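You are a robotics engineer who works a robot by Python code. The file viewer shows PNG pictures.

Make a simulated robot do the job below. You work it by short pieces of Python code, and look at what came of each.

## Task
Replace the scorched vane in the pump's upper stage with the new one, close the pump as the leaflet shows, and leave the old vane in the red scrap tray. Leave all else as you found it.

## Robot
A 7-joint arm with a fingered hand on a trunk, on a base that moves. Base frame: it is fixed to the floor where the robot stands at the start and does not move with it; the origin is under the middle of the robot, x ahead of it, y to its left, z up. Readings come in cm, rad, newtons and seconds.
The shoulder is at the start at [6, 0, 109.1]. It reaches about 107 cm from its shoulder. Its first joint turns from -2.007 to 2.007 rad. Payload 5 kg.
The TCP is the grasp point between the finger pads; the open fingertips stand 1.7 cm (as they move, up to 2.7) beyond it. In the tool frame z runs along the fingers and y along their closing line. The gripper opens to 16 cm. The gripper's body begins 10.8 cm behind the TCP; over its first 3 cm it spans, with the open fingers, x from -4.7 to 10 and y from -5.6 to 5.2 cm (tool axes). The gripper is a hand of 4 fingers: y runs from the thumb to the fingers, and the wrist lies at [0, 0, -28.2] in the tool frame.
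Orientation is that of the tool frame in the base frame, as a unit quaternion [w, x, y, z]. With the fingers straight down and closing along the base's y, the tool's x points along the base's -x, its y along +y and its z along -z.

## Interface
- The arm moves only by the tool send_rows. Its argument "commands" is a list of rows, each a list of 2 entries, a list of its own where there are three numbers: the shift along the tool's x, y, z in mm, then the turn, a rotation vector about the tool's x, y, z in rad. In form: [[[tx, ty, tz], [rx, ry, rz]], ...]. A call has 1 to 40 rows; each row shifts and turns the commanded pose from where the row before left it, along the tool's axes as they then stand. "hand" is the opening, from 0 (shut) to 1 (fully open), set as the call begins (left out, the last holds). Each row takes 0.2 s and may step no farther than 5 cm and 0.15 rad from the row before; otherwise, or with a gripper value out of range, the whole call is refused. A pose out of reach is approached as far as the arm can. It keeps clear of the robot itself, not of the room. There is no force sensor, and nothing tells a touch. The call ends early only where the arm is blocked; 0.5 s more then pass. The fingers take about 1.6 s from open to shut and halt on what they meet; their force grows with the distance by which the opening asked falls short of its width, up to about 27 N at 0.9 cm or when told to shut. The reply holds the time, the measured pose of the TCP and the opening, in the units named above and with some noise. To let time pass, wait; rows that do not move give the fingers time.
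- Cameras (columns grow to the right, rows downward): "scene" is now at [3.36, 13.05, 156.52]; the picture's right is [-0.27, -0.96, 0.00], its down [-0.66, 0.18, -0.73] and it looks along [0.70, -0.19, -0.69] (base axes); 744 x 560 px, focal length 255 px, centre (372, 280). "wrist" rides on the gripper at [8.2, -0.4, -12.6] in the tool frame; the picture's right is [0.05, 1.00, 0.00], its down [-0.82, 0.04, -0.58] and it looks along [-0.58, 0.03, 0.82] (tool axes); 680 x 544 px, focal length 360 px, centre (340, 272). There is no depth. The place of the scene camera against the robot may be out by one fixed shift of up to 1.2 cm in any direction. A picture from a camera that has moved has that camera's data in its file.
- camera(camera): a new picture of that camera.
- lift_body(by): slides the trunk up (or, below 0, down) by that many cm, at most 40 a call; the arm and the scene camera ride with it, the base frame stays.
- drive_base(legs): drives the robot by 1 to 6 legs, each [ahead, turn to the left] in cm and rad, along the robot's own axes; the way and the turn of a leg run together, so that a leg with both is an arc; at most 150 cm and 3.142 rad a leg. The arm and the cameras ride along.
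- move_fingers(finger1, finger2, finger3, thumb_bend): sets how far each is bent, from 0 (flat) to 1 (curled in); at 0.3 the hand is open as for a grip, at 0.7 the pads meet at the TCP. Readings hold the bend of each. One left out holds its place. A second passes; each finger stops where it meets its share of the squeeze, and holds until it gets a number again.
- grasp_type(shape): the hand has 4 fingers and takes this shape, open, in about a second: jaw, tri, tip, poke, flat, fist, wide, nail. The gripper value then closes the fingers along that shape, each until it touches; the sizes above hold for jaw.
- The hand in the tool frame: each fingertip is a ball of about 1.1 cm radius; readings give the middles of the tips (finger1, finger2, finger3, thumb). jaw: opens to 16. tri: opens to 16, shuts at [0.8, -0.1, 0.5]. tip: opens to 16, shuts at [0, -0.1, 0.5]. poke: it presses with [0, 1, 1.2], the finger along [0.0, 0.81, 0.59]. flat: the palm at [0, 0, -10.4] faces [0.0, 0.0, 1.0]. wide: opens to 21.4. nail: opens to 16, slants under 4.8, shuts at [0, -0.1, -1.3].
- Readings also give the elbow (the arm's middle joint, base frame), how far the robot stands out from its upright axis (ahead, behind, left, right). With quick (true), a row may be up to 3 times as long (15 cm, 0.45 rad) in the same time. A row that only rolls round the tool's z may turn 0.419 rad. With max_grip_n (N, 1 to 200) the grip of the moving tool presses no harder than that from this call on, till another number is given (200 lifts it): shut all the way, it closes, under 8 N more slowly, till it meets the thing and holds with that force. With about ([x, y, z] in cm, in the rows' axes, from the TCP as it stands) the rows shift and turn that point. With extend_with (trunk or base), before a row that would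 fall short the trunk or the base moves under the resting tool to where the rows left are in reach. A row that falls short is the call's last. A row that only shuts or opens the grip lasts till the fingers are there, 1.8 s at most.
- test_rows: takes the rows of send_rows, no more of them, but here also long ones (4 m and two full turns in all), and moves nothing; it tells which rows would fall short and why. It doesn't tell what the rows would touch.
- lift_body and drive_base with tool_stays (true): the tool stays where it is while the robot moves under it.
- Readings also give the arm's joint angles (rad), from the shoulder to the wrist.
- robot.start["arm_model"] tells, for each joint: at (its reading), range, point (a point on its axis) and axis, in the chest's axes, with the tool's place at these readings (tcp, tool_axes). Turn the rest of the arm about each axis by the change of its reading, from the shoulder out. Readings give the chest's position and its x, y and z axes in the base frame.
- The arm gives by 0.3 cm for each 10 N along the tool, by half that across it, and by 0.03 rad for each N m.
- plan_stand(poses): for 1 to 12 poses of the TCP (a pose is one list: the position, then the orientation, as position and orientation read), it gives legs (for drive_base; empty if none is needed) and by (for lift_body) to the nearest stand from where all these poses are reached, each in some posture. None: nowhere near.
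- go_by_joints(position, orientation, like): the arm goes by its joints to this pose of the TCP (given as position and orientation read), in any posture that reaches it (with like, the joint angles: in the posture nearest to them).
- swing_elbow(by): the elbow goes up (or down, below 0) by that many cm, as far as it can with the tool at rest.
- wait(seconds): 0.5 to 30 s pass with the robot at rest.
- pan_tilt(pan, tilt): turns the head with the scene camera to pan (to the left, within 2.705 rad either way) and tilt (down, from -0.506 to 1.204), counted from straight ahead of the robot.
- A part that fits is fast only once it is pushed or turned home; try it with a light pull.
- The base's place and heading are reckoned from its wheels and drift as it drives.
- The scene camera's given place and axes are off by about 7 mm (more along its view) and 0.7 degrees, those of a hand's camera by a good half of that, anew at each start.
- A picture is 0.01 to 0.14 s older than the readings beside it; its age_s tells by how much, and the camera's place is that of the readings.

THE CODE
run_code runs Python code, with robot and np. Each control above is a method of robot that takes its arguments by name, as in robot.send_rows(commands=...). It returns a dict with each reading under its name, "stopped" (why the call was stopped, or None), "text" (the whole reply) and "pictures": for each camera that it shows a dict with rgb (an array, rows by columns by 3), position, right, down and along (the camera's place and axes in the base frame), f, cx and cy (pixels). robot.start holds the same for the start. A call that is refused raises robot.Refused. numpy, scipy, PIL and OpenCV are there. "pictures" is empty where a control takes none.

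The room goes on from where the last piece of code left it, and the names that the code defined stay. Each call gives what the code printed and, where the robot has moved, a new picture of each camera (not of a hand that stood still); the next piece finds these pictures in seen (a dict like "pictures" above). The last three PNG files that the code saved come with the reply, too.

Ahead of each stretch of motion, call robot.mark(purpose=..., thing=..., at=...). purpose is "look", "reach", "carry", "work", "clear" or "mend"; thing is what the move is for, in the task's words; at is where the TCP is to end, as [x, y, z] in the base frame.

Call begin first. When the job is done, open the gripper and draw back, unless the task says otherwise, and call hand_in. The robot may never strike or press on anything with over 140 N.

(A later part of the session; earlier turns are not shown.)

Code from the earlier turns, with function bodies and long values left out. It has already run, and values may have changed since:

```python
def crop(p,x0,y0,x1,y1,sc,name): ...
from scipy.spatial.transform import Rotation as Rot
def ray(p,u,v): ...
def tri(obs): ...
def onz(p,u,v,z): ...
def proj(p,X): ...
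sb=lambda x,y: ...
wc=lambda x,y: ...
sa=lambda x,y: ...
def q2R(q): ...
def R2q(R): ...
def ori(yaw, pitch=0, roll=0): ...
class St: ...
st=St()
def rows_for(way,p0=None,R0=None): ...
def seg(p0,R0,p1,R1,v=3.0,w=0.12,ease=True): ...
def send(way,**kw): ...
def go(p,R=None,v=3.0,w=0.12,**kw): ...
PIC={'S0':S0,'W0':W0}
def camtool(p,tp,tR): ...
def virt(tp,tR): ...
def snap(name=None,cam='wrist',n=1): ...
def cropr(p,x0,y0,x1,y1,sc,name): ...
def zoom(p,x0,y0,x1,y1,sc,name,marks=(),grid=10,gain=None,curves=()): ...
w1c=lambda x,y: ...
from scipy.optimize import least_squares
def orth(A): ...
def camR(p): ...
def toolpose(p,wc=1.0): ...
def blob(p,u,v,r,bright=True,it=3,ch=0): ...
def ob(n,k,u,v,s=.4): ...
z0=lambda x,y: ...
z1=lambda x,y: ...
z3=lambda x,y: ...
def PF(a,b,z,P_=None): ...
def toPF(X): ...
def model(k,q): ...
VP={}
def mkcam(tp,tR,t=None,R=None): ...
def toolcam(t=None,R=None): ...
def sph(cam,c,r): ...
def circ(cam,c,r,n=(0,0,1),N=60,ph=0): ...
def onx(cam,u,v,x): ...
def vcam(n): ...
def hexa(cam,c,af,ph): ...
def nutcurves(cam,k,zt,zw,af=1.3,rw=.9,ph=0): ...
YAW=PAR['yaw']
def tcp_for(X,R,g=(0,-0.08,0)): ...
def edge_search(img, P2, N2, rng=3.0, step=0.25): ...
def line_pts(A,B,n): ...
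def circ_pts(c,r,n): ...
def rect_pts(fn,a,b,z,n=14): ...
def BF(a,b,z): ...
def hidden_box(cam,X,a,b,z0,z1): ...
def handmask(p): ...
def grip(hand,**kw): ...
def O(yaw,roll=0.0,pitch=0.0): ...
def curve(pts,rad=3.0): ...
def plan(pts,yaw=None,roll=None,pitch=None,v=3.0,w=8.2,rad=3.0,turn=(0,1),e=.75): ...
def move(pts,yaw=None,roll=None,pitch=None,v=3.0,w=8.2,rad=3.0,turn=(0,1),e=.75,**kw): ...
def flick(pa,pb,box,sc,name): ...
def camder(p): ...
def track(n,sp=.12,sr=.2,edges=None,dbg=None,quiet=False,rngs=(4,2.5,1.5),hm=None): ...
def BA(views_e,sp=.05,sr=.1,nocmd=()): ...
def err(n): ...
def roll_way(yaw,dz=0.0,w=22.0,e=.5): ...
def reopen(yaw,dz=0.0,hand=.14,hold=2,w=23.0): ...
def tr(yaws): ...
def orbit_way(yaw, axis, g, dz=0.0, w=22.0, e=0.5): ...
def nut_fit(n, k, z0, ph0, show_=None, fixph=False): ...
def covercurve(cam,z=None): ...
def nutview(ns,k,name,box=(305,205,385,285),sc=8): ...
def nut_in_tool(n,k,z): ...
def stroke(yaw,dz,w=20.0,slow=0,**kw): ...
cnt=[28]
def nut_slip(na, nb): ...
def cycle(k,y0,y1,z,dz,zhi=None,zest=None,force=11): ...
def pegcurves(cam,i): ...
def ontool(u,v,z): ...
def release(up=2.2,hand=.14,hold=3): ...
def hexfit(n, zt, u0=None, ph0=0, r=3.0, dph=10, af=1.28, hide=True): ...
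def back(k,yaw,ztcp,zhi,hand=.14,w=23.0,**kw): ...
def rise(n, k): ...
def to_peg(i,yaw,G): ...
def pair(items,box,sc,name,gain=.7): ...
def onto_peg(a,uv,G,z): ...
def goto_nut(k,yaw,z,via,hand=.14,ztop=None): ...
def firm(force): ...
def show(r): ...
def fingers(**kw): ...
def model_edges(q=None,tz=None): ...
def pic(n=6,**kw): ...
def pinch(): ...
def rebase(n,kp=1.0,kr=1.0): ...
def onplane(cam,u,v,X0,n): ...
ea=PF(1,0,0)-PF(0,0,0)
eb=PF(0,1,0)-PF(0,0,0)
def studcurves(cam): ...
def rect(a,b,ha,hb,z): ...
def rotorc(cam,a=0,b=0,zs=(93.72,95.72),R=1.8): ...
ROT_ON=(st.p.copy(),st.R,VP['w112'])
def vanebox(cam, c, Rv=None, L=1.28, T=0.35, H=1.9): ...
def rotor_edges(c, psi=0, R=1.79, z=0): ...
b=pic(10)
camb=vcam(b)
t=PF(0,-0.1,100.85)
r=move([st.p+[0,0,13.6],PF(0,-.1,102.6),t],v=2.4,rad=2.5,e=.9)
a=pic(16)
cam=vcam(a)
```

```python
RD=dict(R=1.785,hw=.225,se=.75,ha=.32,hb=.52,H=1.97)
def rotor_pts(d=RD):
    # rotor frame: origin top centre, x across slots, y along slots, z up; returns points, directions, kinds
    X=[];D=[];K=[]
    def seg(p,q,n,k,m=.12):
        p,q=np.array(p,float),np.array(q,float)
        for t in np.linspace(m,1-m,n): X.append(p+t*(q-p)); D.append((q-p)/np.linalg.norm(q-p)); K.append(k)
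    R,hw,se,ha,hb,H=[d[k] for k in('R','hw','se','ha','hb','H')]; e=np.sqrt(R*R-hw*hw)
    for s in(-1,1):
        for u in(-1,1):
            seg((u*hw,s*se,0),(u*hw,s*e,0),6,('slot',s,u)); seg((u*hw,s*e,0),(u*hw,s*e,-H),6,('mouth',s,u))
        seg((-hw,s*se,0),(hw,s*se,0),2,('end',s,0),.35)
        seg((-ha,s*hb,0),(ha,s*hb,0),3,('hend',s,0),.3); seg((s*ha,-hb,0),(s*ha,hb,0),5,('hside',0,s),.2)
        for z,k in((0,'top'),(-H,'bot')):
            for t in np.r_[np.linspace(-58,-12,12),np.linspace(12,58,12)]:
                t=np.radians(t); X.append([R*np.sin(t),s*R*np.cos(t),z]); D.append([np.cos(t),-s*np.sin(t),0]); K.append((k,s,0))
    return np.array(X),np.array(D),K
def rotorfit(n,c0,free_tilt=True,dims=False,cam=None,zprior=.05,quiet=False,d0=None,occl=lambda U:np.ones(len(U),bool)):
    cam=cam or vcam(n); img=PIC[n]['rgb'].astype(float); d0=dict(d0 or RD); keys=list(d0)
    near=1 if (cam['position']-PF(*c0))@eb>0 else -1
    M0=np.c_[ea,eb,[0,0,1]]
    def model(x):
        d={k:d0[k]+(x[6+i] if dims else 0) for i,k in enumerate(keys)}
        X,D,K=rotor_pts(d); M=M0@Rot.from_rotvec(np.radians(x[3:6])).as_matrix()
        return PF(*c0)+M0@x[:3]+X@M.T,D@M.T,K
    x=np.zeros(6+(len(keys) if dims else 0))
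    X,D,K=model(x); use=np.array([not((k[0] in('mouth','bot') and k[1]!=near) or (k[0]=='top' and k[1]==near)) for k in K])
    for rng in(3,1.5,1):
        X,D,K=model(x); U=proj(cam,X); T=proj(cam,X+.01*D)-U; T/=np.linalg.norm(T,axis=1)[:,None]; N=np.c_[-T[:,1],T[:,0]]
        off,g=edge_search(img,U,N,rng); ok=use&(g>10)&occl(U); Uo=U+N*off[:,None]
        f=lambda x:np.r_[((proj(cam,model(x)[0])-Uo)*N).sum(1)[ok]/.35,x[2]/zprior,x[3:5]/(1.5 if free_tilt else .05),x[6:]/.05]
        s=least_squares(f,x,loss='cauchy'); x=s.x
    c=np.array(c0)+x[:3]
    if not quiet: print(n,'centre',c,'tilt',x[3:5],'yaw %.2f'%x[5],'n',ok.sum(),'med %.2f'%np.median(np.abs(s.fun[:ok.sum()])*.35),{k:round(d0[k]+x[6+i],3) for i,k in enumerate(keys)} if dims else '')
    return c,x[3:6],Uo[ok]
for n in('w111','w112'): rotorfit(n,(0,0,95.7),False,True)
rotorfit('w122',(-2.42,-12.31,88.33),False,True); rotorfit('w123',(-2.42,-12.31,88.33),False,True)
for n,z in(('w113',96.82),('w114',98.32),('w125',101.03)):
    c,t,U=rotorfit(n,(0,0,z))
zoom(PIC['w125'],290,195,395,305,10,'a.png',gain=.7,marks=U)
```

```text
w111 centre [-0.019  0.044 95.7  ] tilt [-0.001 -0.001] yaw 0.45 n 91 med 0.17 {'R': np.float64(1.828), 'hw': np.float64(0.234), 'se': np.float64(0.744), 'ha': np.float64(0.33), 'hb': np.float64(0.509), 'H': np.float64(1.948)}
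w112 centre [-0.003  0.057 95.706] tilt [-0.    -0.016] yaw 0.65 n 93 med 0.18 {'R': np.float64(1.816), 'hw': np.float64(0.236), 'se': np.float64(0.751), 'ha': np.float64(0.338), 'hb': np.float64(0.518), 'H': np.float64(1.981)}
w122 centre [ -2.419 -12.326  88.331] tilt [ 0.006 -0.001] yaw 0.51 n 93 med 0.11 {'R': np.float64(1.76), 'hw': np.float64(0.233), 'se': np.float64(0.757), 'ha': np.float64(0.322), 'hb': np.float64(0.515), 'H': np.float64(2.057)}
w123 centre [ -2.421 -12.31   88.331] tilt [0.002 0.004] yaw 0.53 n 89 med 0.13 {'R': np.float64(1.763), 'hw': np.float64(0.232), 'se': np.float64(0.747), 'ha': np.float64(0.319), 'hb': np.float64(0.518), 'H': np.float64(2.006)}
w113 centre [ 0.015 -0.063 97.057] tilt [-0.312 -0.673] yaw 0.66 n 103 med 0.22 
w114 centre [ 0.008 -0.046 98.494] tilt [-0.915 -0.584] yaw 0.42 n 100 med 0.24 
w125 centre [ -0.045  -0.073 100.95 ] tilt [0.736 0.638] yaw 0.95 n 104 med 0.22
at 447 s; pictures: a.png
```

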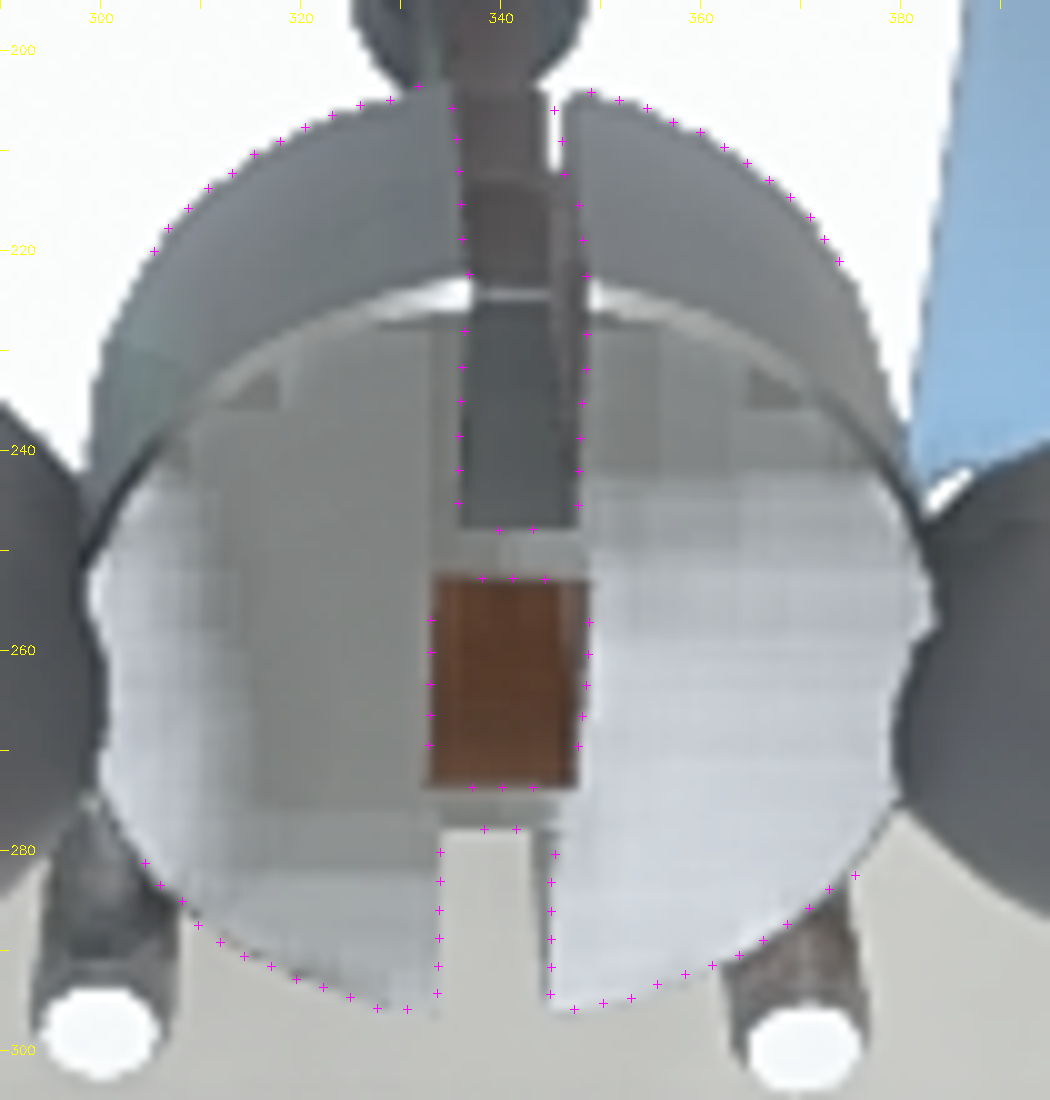

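```python
RD.update(R=1.82,hw=.235,se=.748,ha=.334,hb=.514,H=1.97)
for n,c0 in(('w111',(0,0,95.7)),('w112',(0,0,95.7)),('w113',(0,0,96.82)),('w114',(0,0,98.32)),('w115',(-2.5,-12.3,88.8)),('w116',(-2.4,-12.4,88.2)),('w122',(-2.42,-12.35,88.2)),('w123',(-2.42,-12.35,88.2)),('w124',(-2.42,-12.35,88.2)),('w125',(0,-.1,100.85))):
    c,t,U=rotorfit(n,c0,True,zprior=.5)
    tp,tR=VP[n]; print('     in tool',tR.inv().apply(PF(*c)-tp))
cam=vcam('w125')
print('vane top outer',toPF(onz(cam,338.8,170.3,95.62)),'bottom outer',toPF(onz(cam,338.6,158.3,93.72)),'inner top',toPF(onz(cam,338.8,194.7,95.62)))
def shaftc(cam,a=0,b=0):
    out=[proj(cam,rect(a,b,.3,.49,z)) for z in(93.72,98.05)]+[proj(cam,rect(a,b,.15,.34,98.35))]
    out+=[proj(cam,np.array([PF(a+i*.3,b+j*.49,93.72),PF(a+i*.3,b+j*.49,98.05)])) for i in(-1,1) for j in(-1,1)]
    return out
pair([(PIC['w125'],[]),(PIC['w125'],vanebox(cam,PF(0,1.44,93.72))+shaftc(cam))],(315,148,365,232),13,'a.png')
```

```text
w111 centre [-0.018  0.033 95.726] tilt [-0.035 -0.016] yaw 0.47 n 91 med 0.17 
     in tool [-0.087  0.029 -0.176]
w112 centre [-0.005  0.052 95.709] tilt [ 0.048 -0.463] yaw 0.59 n 93 med 0.19 
     in tool [-0.033 -0.019 -0.115]
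w113 centre [ 0.002  0.061 96.853] tilt [-0.062 -0.63 ] yaw 0.52 n 103 med 0.18 
     in tool [-0.004 -0.019 -0.14 ]
w114 centre [-0.009  0.079 98.289] tilt [-0.597 -0.583] yaw 0.42 n 100 med 0.21 
     in tool [-0.029 -0.02  -0.079]
w115 centre [ -2.475 -12.274  88.796] tilt [ 0.16  -0.774] yaw 0.10 n 96 med 0.14 
     in tool [-0.011 -0.03  -0.081]
w116 centre [ -2.411 -12.261  87.961] tilt [-0.75  -0.052] yaw 0.60 n 102 med 0.16 
     in tool [ 0.07  -0.159  3.449]
w122 centre [ -2.398 -12.501  87.996] tilt [0.713 0.17 ] yaw 0.60 n 93 med 0.11 
     in tool [-0.284 -0.111  2.979]
w123 centre [ -2.399 -12.481  88.055] tilt [0.26 0.37] yaw 0.53 n 89 med 0.17 
     in tool [-0.034 -0.098  0.17 ]
w124 centre [ -2.339 -12.478  88.064] tilt [0.582 0.374] yaw 0.67 n 89 med 0.16 
     in tool [-0.042 -0.041  0.148]
w125 centre [ -0.031  -0.2   100.742] tilt [0.572 0.607] yaw 0.78 n 104 med 0.19 
     in tool [-0.079 -0.046  0.197]
vane top outer [-0.083  1.999 95.62 ] bottom outer [-0.037  2.006 93.72 ] inner top [-0.011  0.702 95.62 ]
at 447 s; pictures: a.png
```

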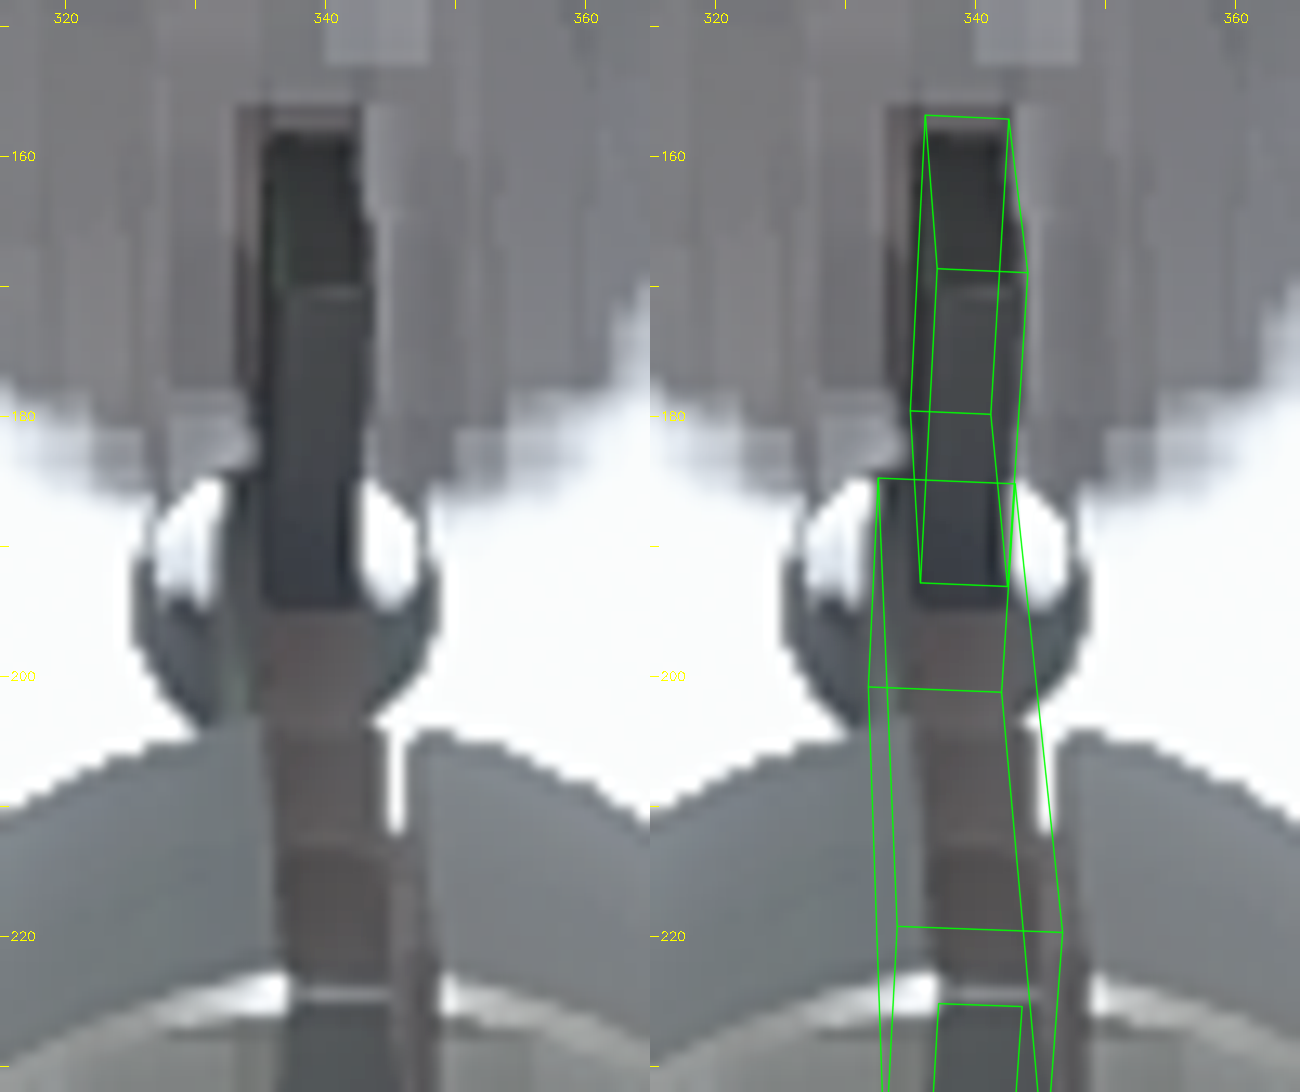

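```python
r=move([st.p+.10*eb+[0,0,-.45]],v=.2)
a=pic(16); c,t,U=rotorfit(a,(0,-.1,VP[a][0][2]-.17),True,zprior=.03)
cam=vcam(a)
pair([(PIC[a],[]),(PIC[a],shaftc(cam,-.035,-.05))],(315,152,365,236),13,'a.png')
```

```text
Traceback (most recent call last):
  File "code19", line 25, in move
    way,a=plan(pts,yaw,roll,pitch,v,w,rad,turn,e)
          ~~~~^^^^^^^^^^^^^^^^^^^^^^^^^^^^^^^^^^^
  File "code19", line 22, in plan
    way=[(np.array([np.interp(x*L,s,C[:,j]) for j in range(3)]),O(*(a0+da*y))) for x,y in zip(u[1:],k[1:])]
                                                                ~^^^^^^^^^^^^
  File "code19", line 3, in O
    def O(yaw,roll=0.0,pitch=0.0): return ori(YAW+yaw,pitch,roll)
                                          ~~~^^^^^^^^^^^^^^^^^^^^
  File "code4", line 9, in ori
    return Rot.from_euler('z',yaw,degrees=True)*Rot.from_euler('y',-pitch,degrees=True)*Rot.from_euler('x',roll,degrees=True)*RD
           ~~~~~~~~~~~~~~~~~~~~~~~~~~~~~~~~~~~~~~~~~~~~~~~~~~~~~~~~~~~~~~~~~~~~~~~~~~~~~~~~~~~~~~~~~~~~~~~~~~~~~~~~~~~~~~~~~~^~~
TypeError: Argument 'other' has incorrect type (expected scipy.spatial.transform._rotation.Rotation, got dict)
at 447 s; pictures: none, as the robot has not moved
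```

```python
RDIM=RD
RD=(Rot.from_euler('z',YAW-270,degrees=True)*Rot.from_euler('x',2.0,degrees=True)).inv()*ROT_ON[1]
print(RD.as_matrix().round(4)); assert np.allclose(RD.as_matrix(),np.diag([-1,1,-1]),atol=1e-6)
_rotorfit=rotorfit
def rotorfit(n,c0,*a,**k): return _rotorfit(n,c0,*a,d0=RDIM,**k)
print(YAW,(O(st.yaw,st.roll)*st.R.inv()).magnitude(),toPF(st.p))
r=move([st.p+.10*eb+[0,0,-.45]],v=.2)
a=pic(16); c,t,U=rotorfit(a,(0,-.1,VP[a][0][2]-.17),True,zprior=.03)
cam=vcam(a)
pair([(PIC[a],[]),(PIC[a],shaftc(cam,-.035,-.05))],(315,152,365,236),13,'a.png')
```

```text
[[-1.  0.  0.]
 [ 0.  1.  0.]
 [ 0.  0. -1.]]
12.098813008905578 0.0 [  0.    -0.1  100.85]
t 447.7 pos [59.25, 3.46, 100.48] err [-0.036 -0.081  0.08 ] w 3.13 stop None tips [2.61, 0.55] [-2.89, 0.48] idle 0.24 0.24 j3,j7 0.684 -0.264
w126 pts 96 med|e| 0.14 true-cmd [ 0.009 -0.029  0.077] [0.006 0.274 0.105] | true-read [ 0.045  0.052 -0.003] | PF [  0.003  -0.03  100.477]
w126 centre [ -0.037  -0.103 100.286] tilt [0.563 0.634] yaw 0.80 n 104 med 0.20
at 448 s; pictures: scene, wrist, a.png
```

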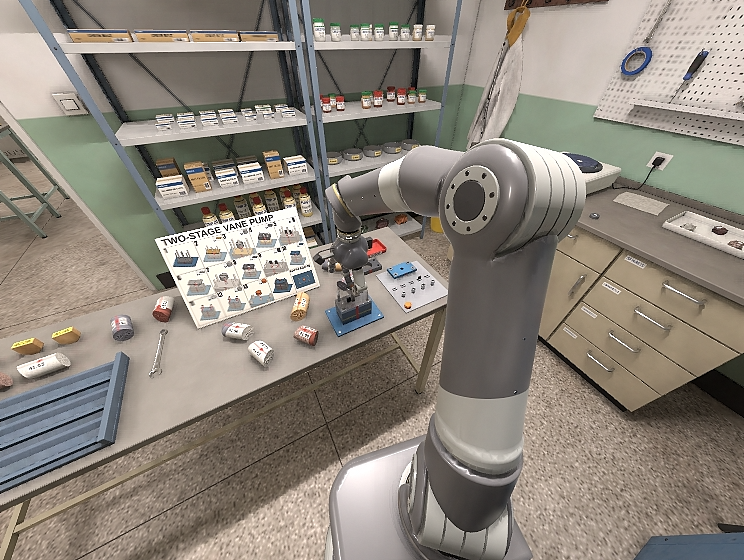

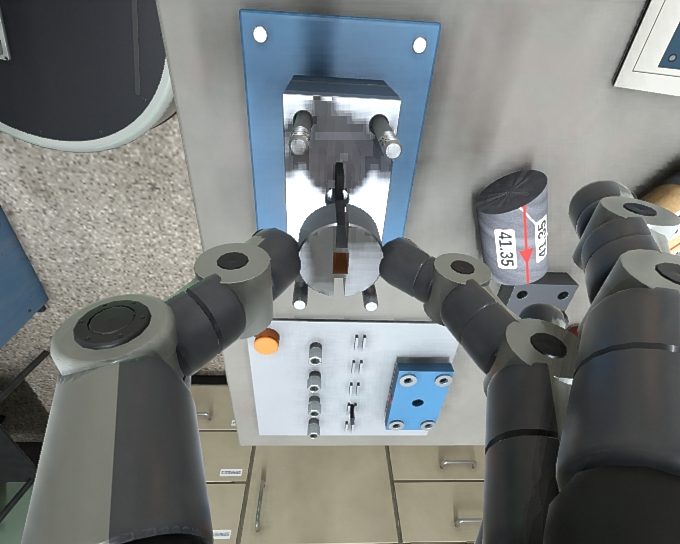

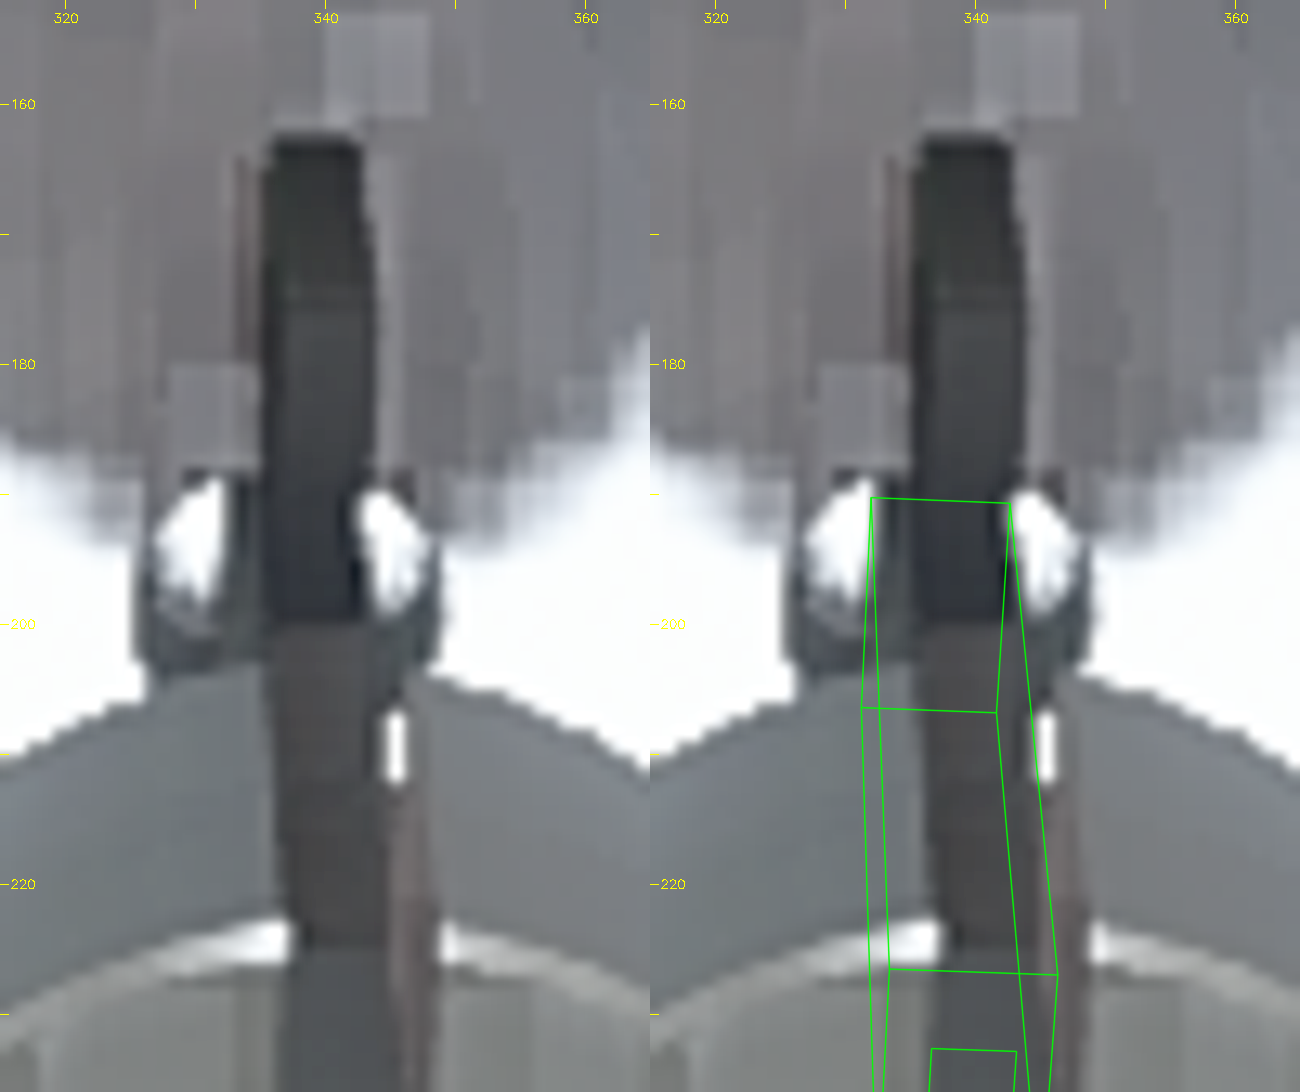

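```python
r=move([st.p+.03*eb+[0,0,-.2],st.p+.03*eb+[0,0,-.9]],v=.2,rad=.1)
a=pic(16); c,t,U=rotorfit(a,(0,-.1,VP[a][0][2]-.17),True,zprior=.03)
cam=vcam(a); print(r['fingertips'])
flick(PIC['w126'],PIC[a],(285,160,400,310),7,'a.png')
```

```text
t 449.3 pos [59.32, 3.43, 99.48] err [ 0.04  -0.141 -0.02 ] w 3.13 stop None tips [2.61, 0.55] [-2.89, 0.48] idle 0.24 0.24 j3,j7 0.679 -0.25
w127 pts 98 med|e| 0.18 true-cmd [ 0.089 -0.081  0.081] [0.031 0.263 0.071] | true-read [0.049 0.06  0.101] | PF [ 0.07  -0.068 99.581]
w127 centre [ 0.031 -0.124 99.401] tilt [0.3   0.598] yaw 0.80 n 104 med 0.18 
[[2.97, 9.73, 0.44], [-0.02, 2.61, 0.55], [-2.99, 9.65, 0.4], [-0.03, -2.89, 0.48]]
at 449 s; pictures: scene, wrist, a.png
```

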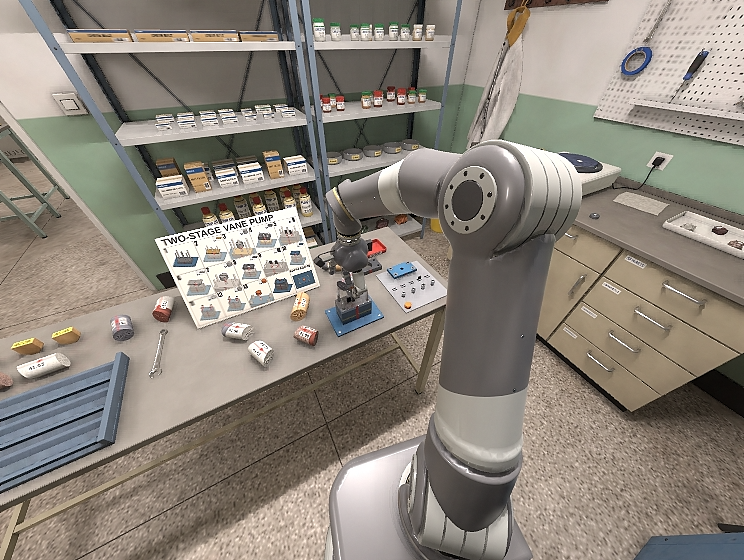

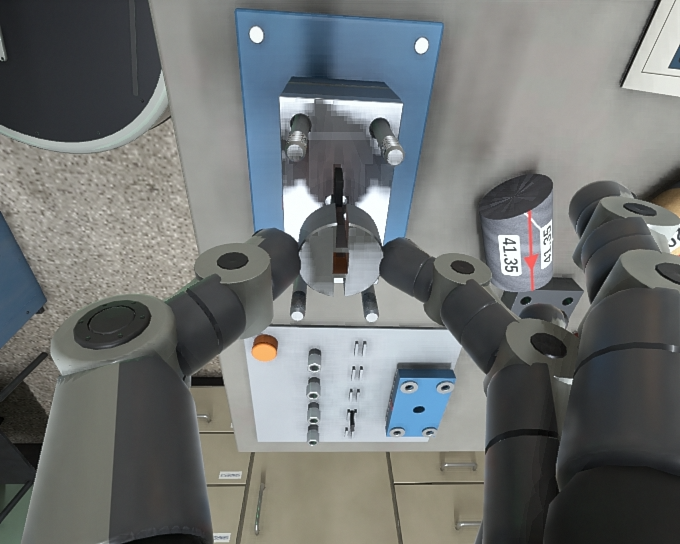

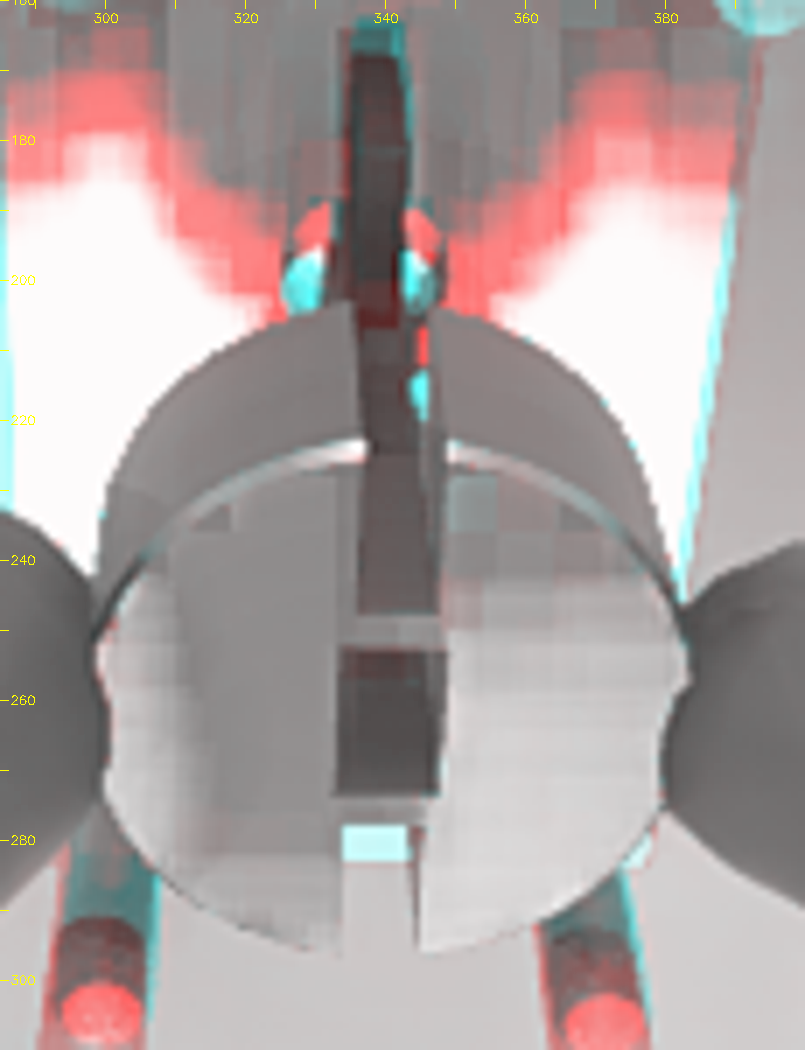

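```python
r=move([st.p-.08*ea+.04*eb+[0,0,-1.6]],v=.35)
a=pic(20); c,t,U=rotorfit(a,(0,-.1,VP[a][0][2]-.17),True,zprior=.03)
cam=vcam(a); print(r['fingertips'])
def slotc(cam,c,psi,zs,s=1):
    u=np.cos(np.radians(psi))*ea+np.sin(np.radians(psi))*eb; v=np.cross([0,0,1],u); hw,se,e=RDIM['hw'],RDIM['se'],1.805
    return [proj(cam,np.array([PF(c[0],c[1],z)+x*u+s*y*v for x,y in((-hw,e),(-hw,se),(hw,se),(hw,e))])) for z in zs]
pair([(PIC[a],[]),(PIC[a],slotc(cam,c,t[2],(95.62,)))],(320,172,362,245),15,'a.png')
```

```text
t 450.8 pos [59.18, 3.67, 97.82] err [-0.013  0.077 -0.08 ] w 3.15 stop None tips [2.61, 0.55] [-2.75, 0.46] idle 0.24 0.24 j3,j7 0.67 -0.223
w128 pts 96 med|e| 0.17 true-cmd [ 0.081 -0.106  0.102] [0.012 0.154 0.024] | true-read [ 0.095 -0.183  0.182] | PF [-0.023 -0.051 98.002]
w128 centre [-0.025 -0.083 97.874] tilt [0.287 0.089] yaw 0.43 n 99 med 0.13 
[[2.97, 9.73, 0.44], [-0.02, 2.61, 0.55], [-2.99, 9.65, 0.4], [0.12, -2.75, 0.46]]
at 451 s; pictures: scene, wrist, a.png
```

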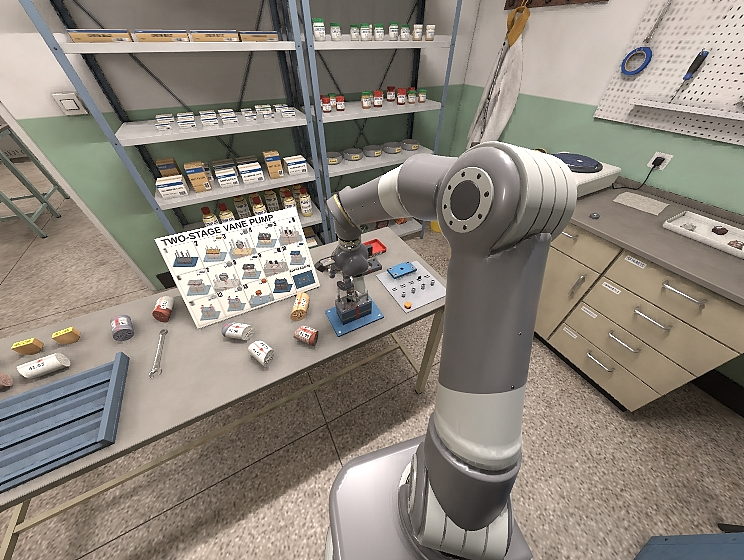

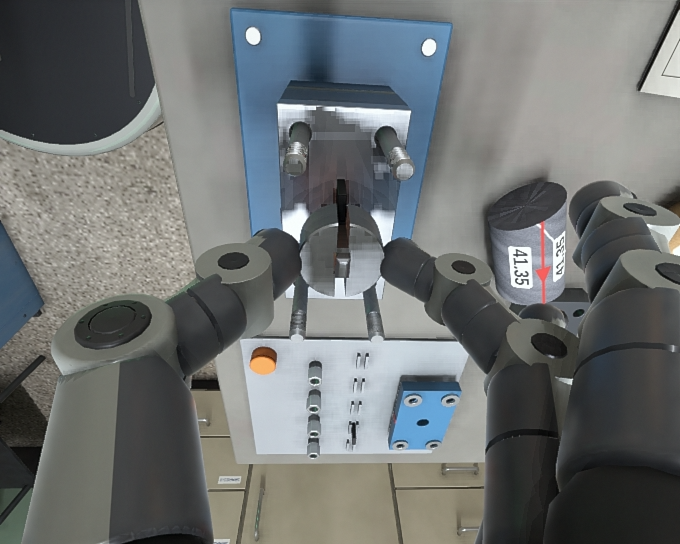

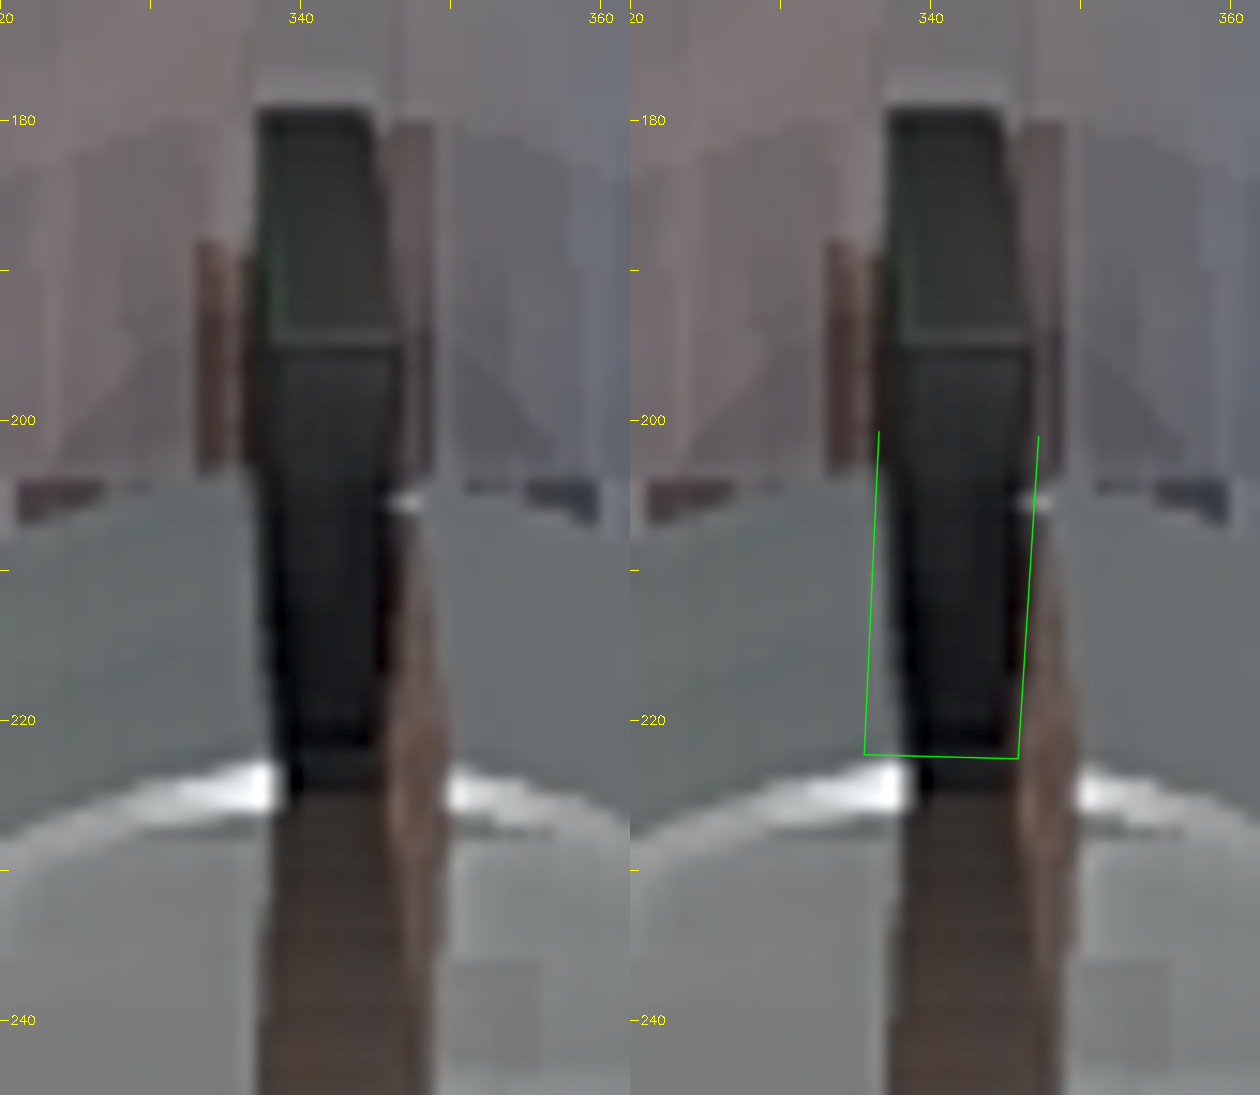

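```python
r=move([st.p+[0,0,-.75]],v=.15)
a=pic(16); c,t,U=rotorfit(a,(0,-.1,VP[a][0][2]-.13),True,zprior=.03)
cam=vcam(a); print(r['fingertips'])
flick(PIC['w128'],PIC[a],(285,160,400,310),7,'b.png')
pair([(PIC[a],[]),(PIC[a],vanebox(cam,PF(-.03,1.36,93.72)))],(320,177,362,250),15,'a.png')
```

```text
t 452.5 pos [59.15, 3.6, 97.22] err [-0.043  0.007  0.07 ] w 3.15 stop None tips [2.61, 0.55] [-2.75, 0.46] idle 0.24 0.24 j3,j7 0.691 -0.202
w129 pts 95 med|e| 0.22 true-cmd [ 0.081 -0.102  0.111] [0.014 0.119 0.07 ] | true-read [ 0.124 -0.109  0.041] | PF [-0.022 -0.047 97.261]
w129 centre [-0.023 -0.081 97.136] tilt [ 0.186 -0.024] yaw 0.51 n 97 med 0.13 
[[2.97, 9.73, 0.44], [-0.02, 2.61, 0.55], [-2.99, 9.65, 0.4], [0.12, -2.75, 0.46]]
at 452 s; pictures: scene, wrist, b.png, a.png
```

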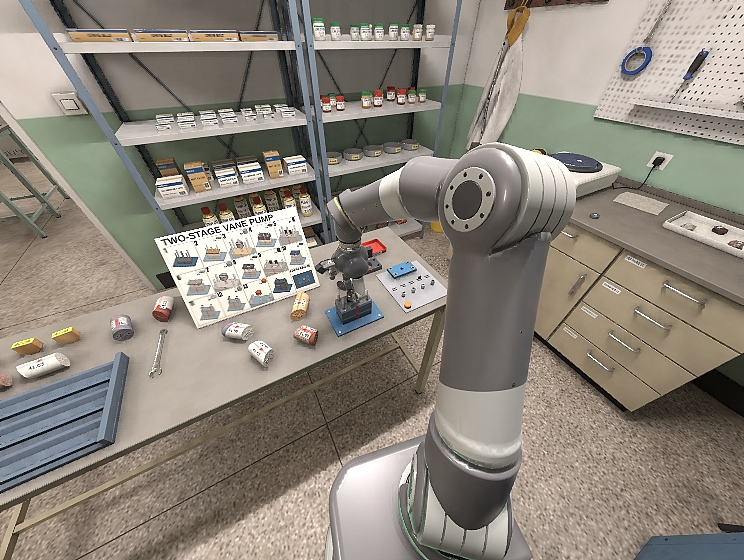

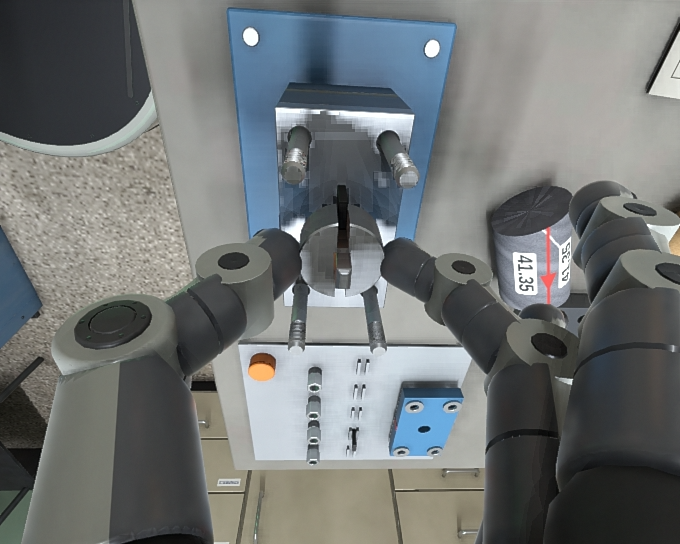

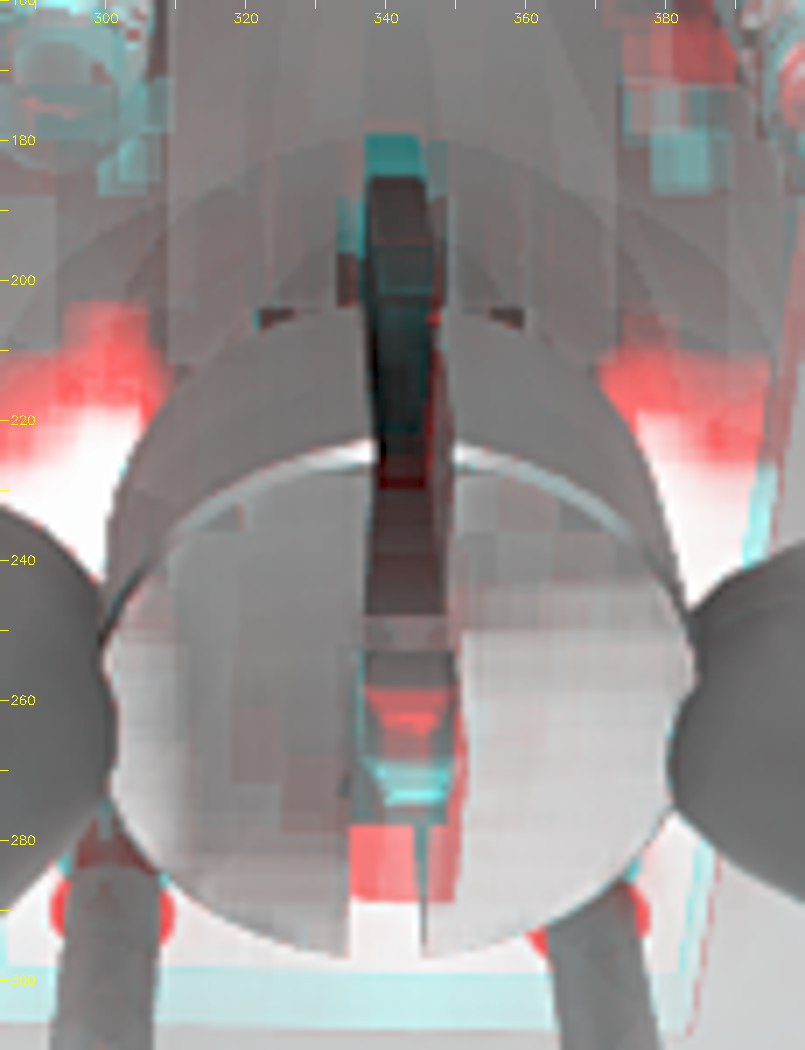

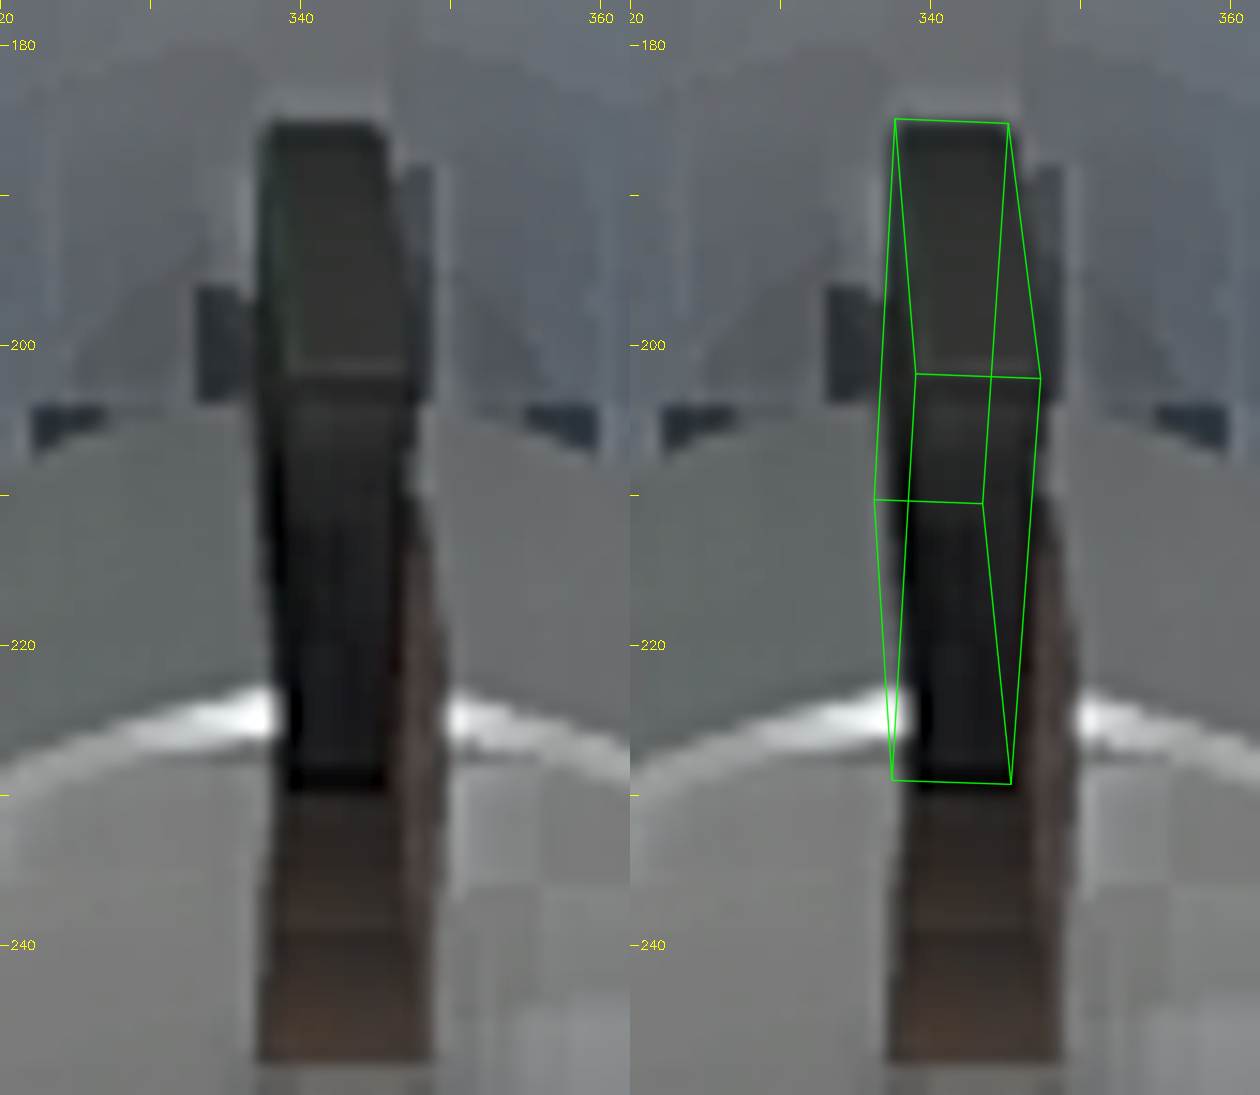

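```python
r=move([st.p+[0,0,-1.46]],v=.35)
a=pic(10); c,t,U=rotorfit(a,(0,-.1,95.7),True,zprior=.3)
robot.mark(purpose='clear',thing='rotor',at=(st.p+[0,0,4.5]).tolist())
p0=st.p.copy()
r=send([(p0+[0,0,z],st.R) for z in(0,0,0,.15,.8,2.0,3.4,4.6)],hand=4.6/16)
a=pic(12); c,t,U=rotorfit(a,(0,-.05,95.7),True,zprior=.3); cam=vcam(a)
pair([(PIC['w100'],[]),(PIC[a],[])],(295,150,395,260),7,'a.png')
```

```text
t 453.9 pos [59.15, 3.53, 95.79] err [-0.043 -0.063  0.1  ] w 3.15 stop None tips [2.61, 0.55] [-2.75, 0.46] idle 0.24 0.24 j3,j7 0.681 -0.176
w130 pts 98 med|e| 0.21 true-cmd [ 0.088 -0.091  0.09 ] [-0.03   0.187  0.024] | true-read [ 0.131 -0.028 -0.01 ] | PF [-0.013 -0.037 95.78 ]
w130 centre [-0.019 -0.064 95.68 ] tilt [-0.188 -0.047] yaw 0.50 n 93 med 0.19 
t 456.8 pos [59.12, 3.5, 100.2] err [-0.073 -0.093 -0.09 ] w 4.48 stop None tips [3.4, 0.71] [-3.56, 0.35] idle 0.01 0.01 j3,j7 0.695 -0.258
w131 pts 106 med|e| 0.17 true-cmd [ 0.034 -0.032  0.051] [0.071 0.172 0.135] | true-read [0.107 0.061 0.141] | PF [ -0.053   0.032 100.341]
w131 centre [-0.02  0.04 95.88] tilt [-0.384  0.241] yaw 1.20 n 98 med 0.21
at 457 s; pictures: scene, wrist, a.png
```

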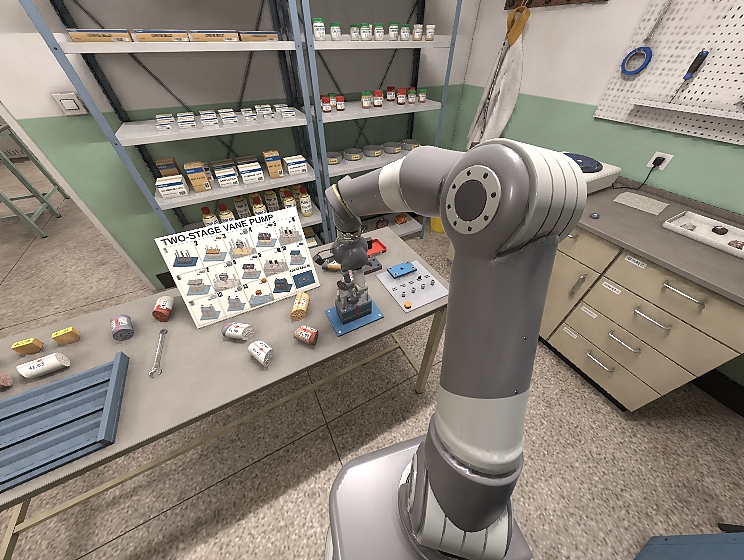

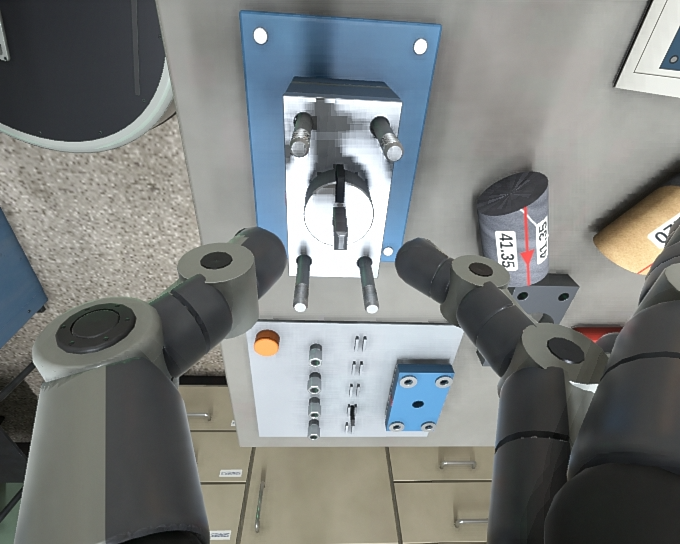

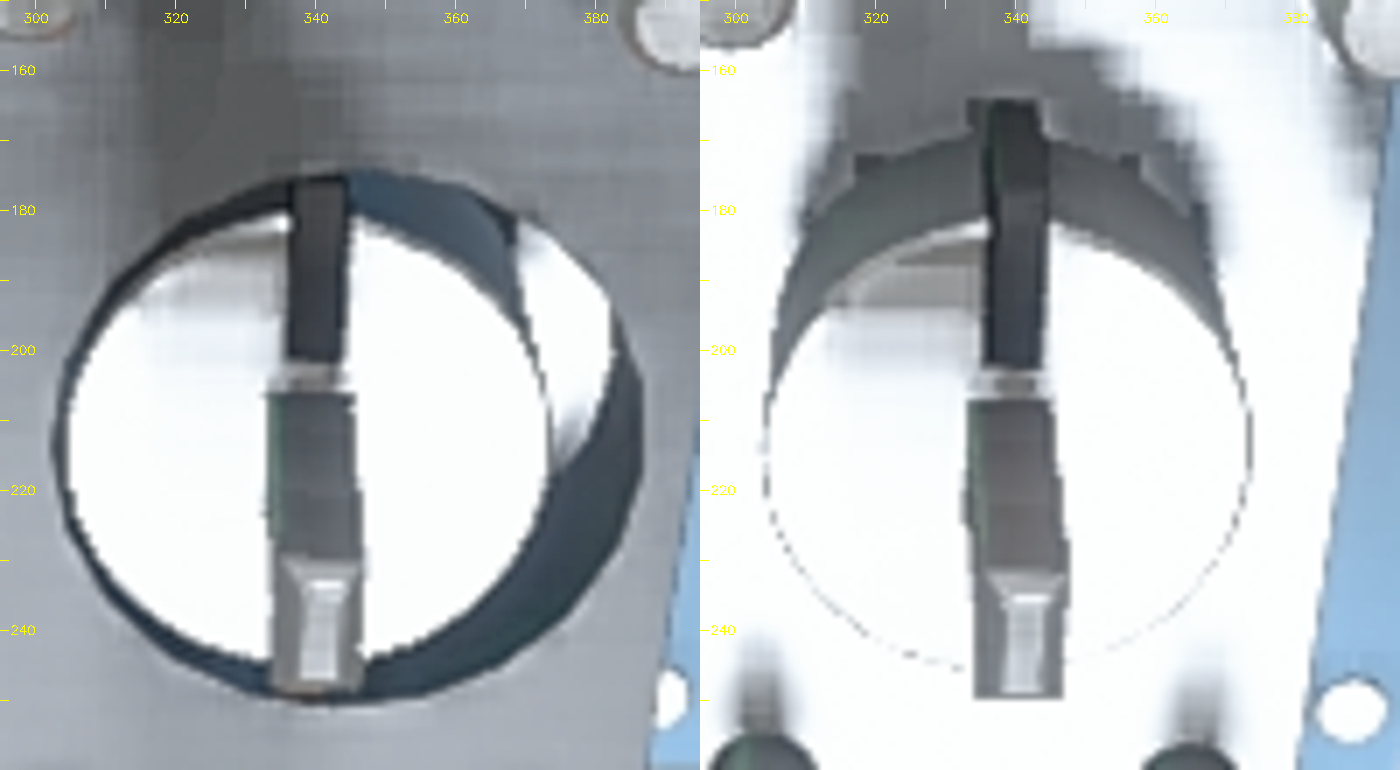

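```python
robot.mark(purpose='reach',thing='upper ring',at=PF(19.0,-14.9,88.1).tolist())
r=move([PF(2,-1.5,102),PF(19.0,-14.9,100),PF(19.0,-14.9,95.5)],yaw=-270,roll=1.5,turn=(0.05,1),v=3,rad=4,e=.6)
print(r['joint angles'])
r=robot.grasp_type(shape='jaw'); st.last=r
r=move([PF(19.0,-14.9,91.2)],v=.7,hand=7.0/16,max_grip_n=22)
cnt[0]+=1; a='w%d'%cnt[0]; snap(a,n=10); cam=vcam(a); print(a,r['fingertips'])
zoom(PIC[a],140,60,540,420,3,'a.png',grid=20,gain=.8,curves=[proj(cam,rect(19.0,-14.9,2.88,5.26,88.2))])
```

```text
t 462.4 pos [80.91, -7.09, 95.53] err [-0.087 -0.064  0.03 ] w 4.48 stop None tips [3.4, 0.71] [-3.56, 0.35] idle 0.01 0.01 j3,j7 0.002 2.251
[0.093, 1.122, 0.002, 0.515, -0.597, 1.859, 2.251]
t 465.6 pos [80.84, -7.13, 91.25] err [-0.157 -0.104  0.05 ] w 6.55 stop None tips [4.32, 0.63] [-4.5, 0.45] idle 0.54 0.54 j3,j7 0.073 2.335
w132 [[3.04, 4.33, 0.63], [0.02, 4.32, 0.63], [-3.01, 4.3, 0.53], [0.03, -4.5, 0.45]]
at 466 s; pictures: scene, wrist, a.png
```

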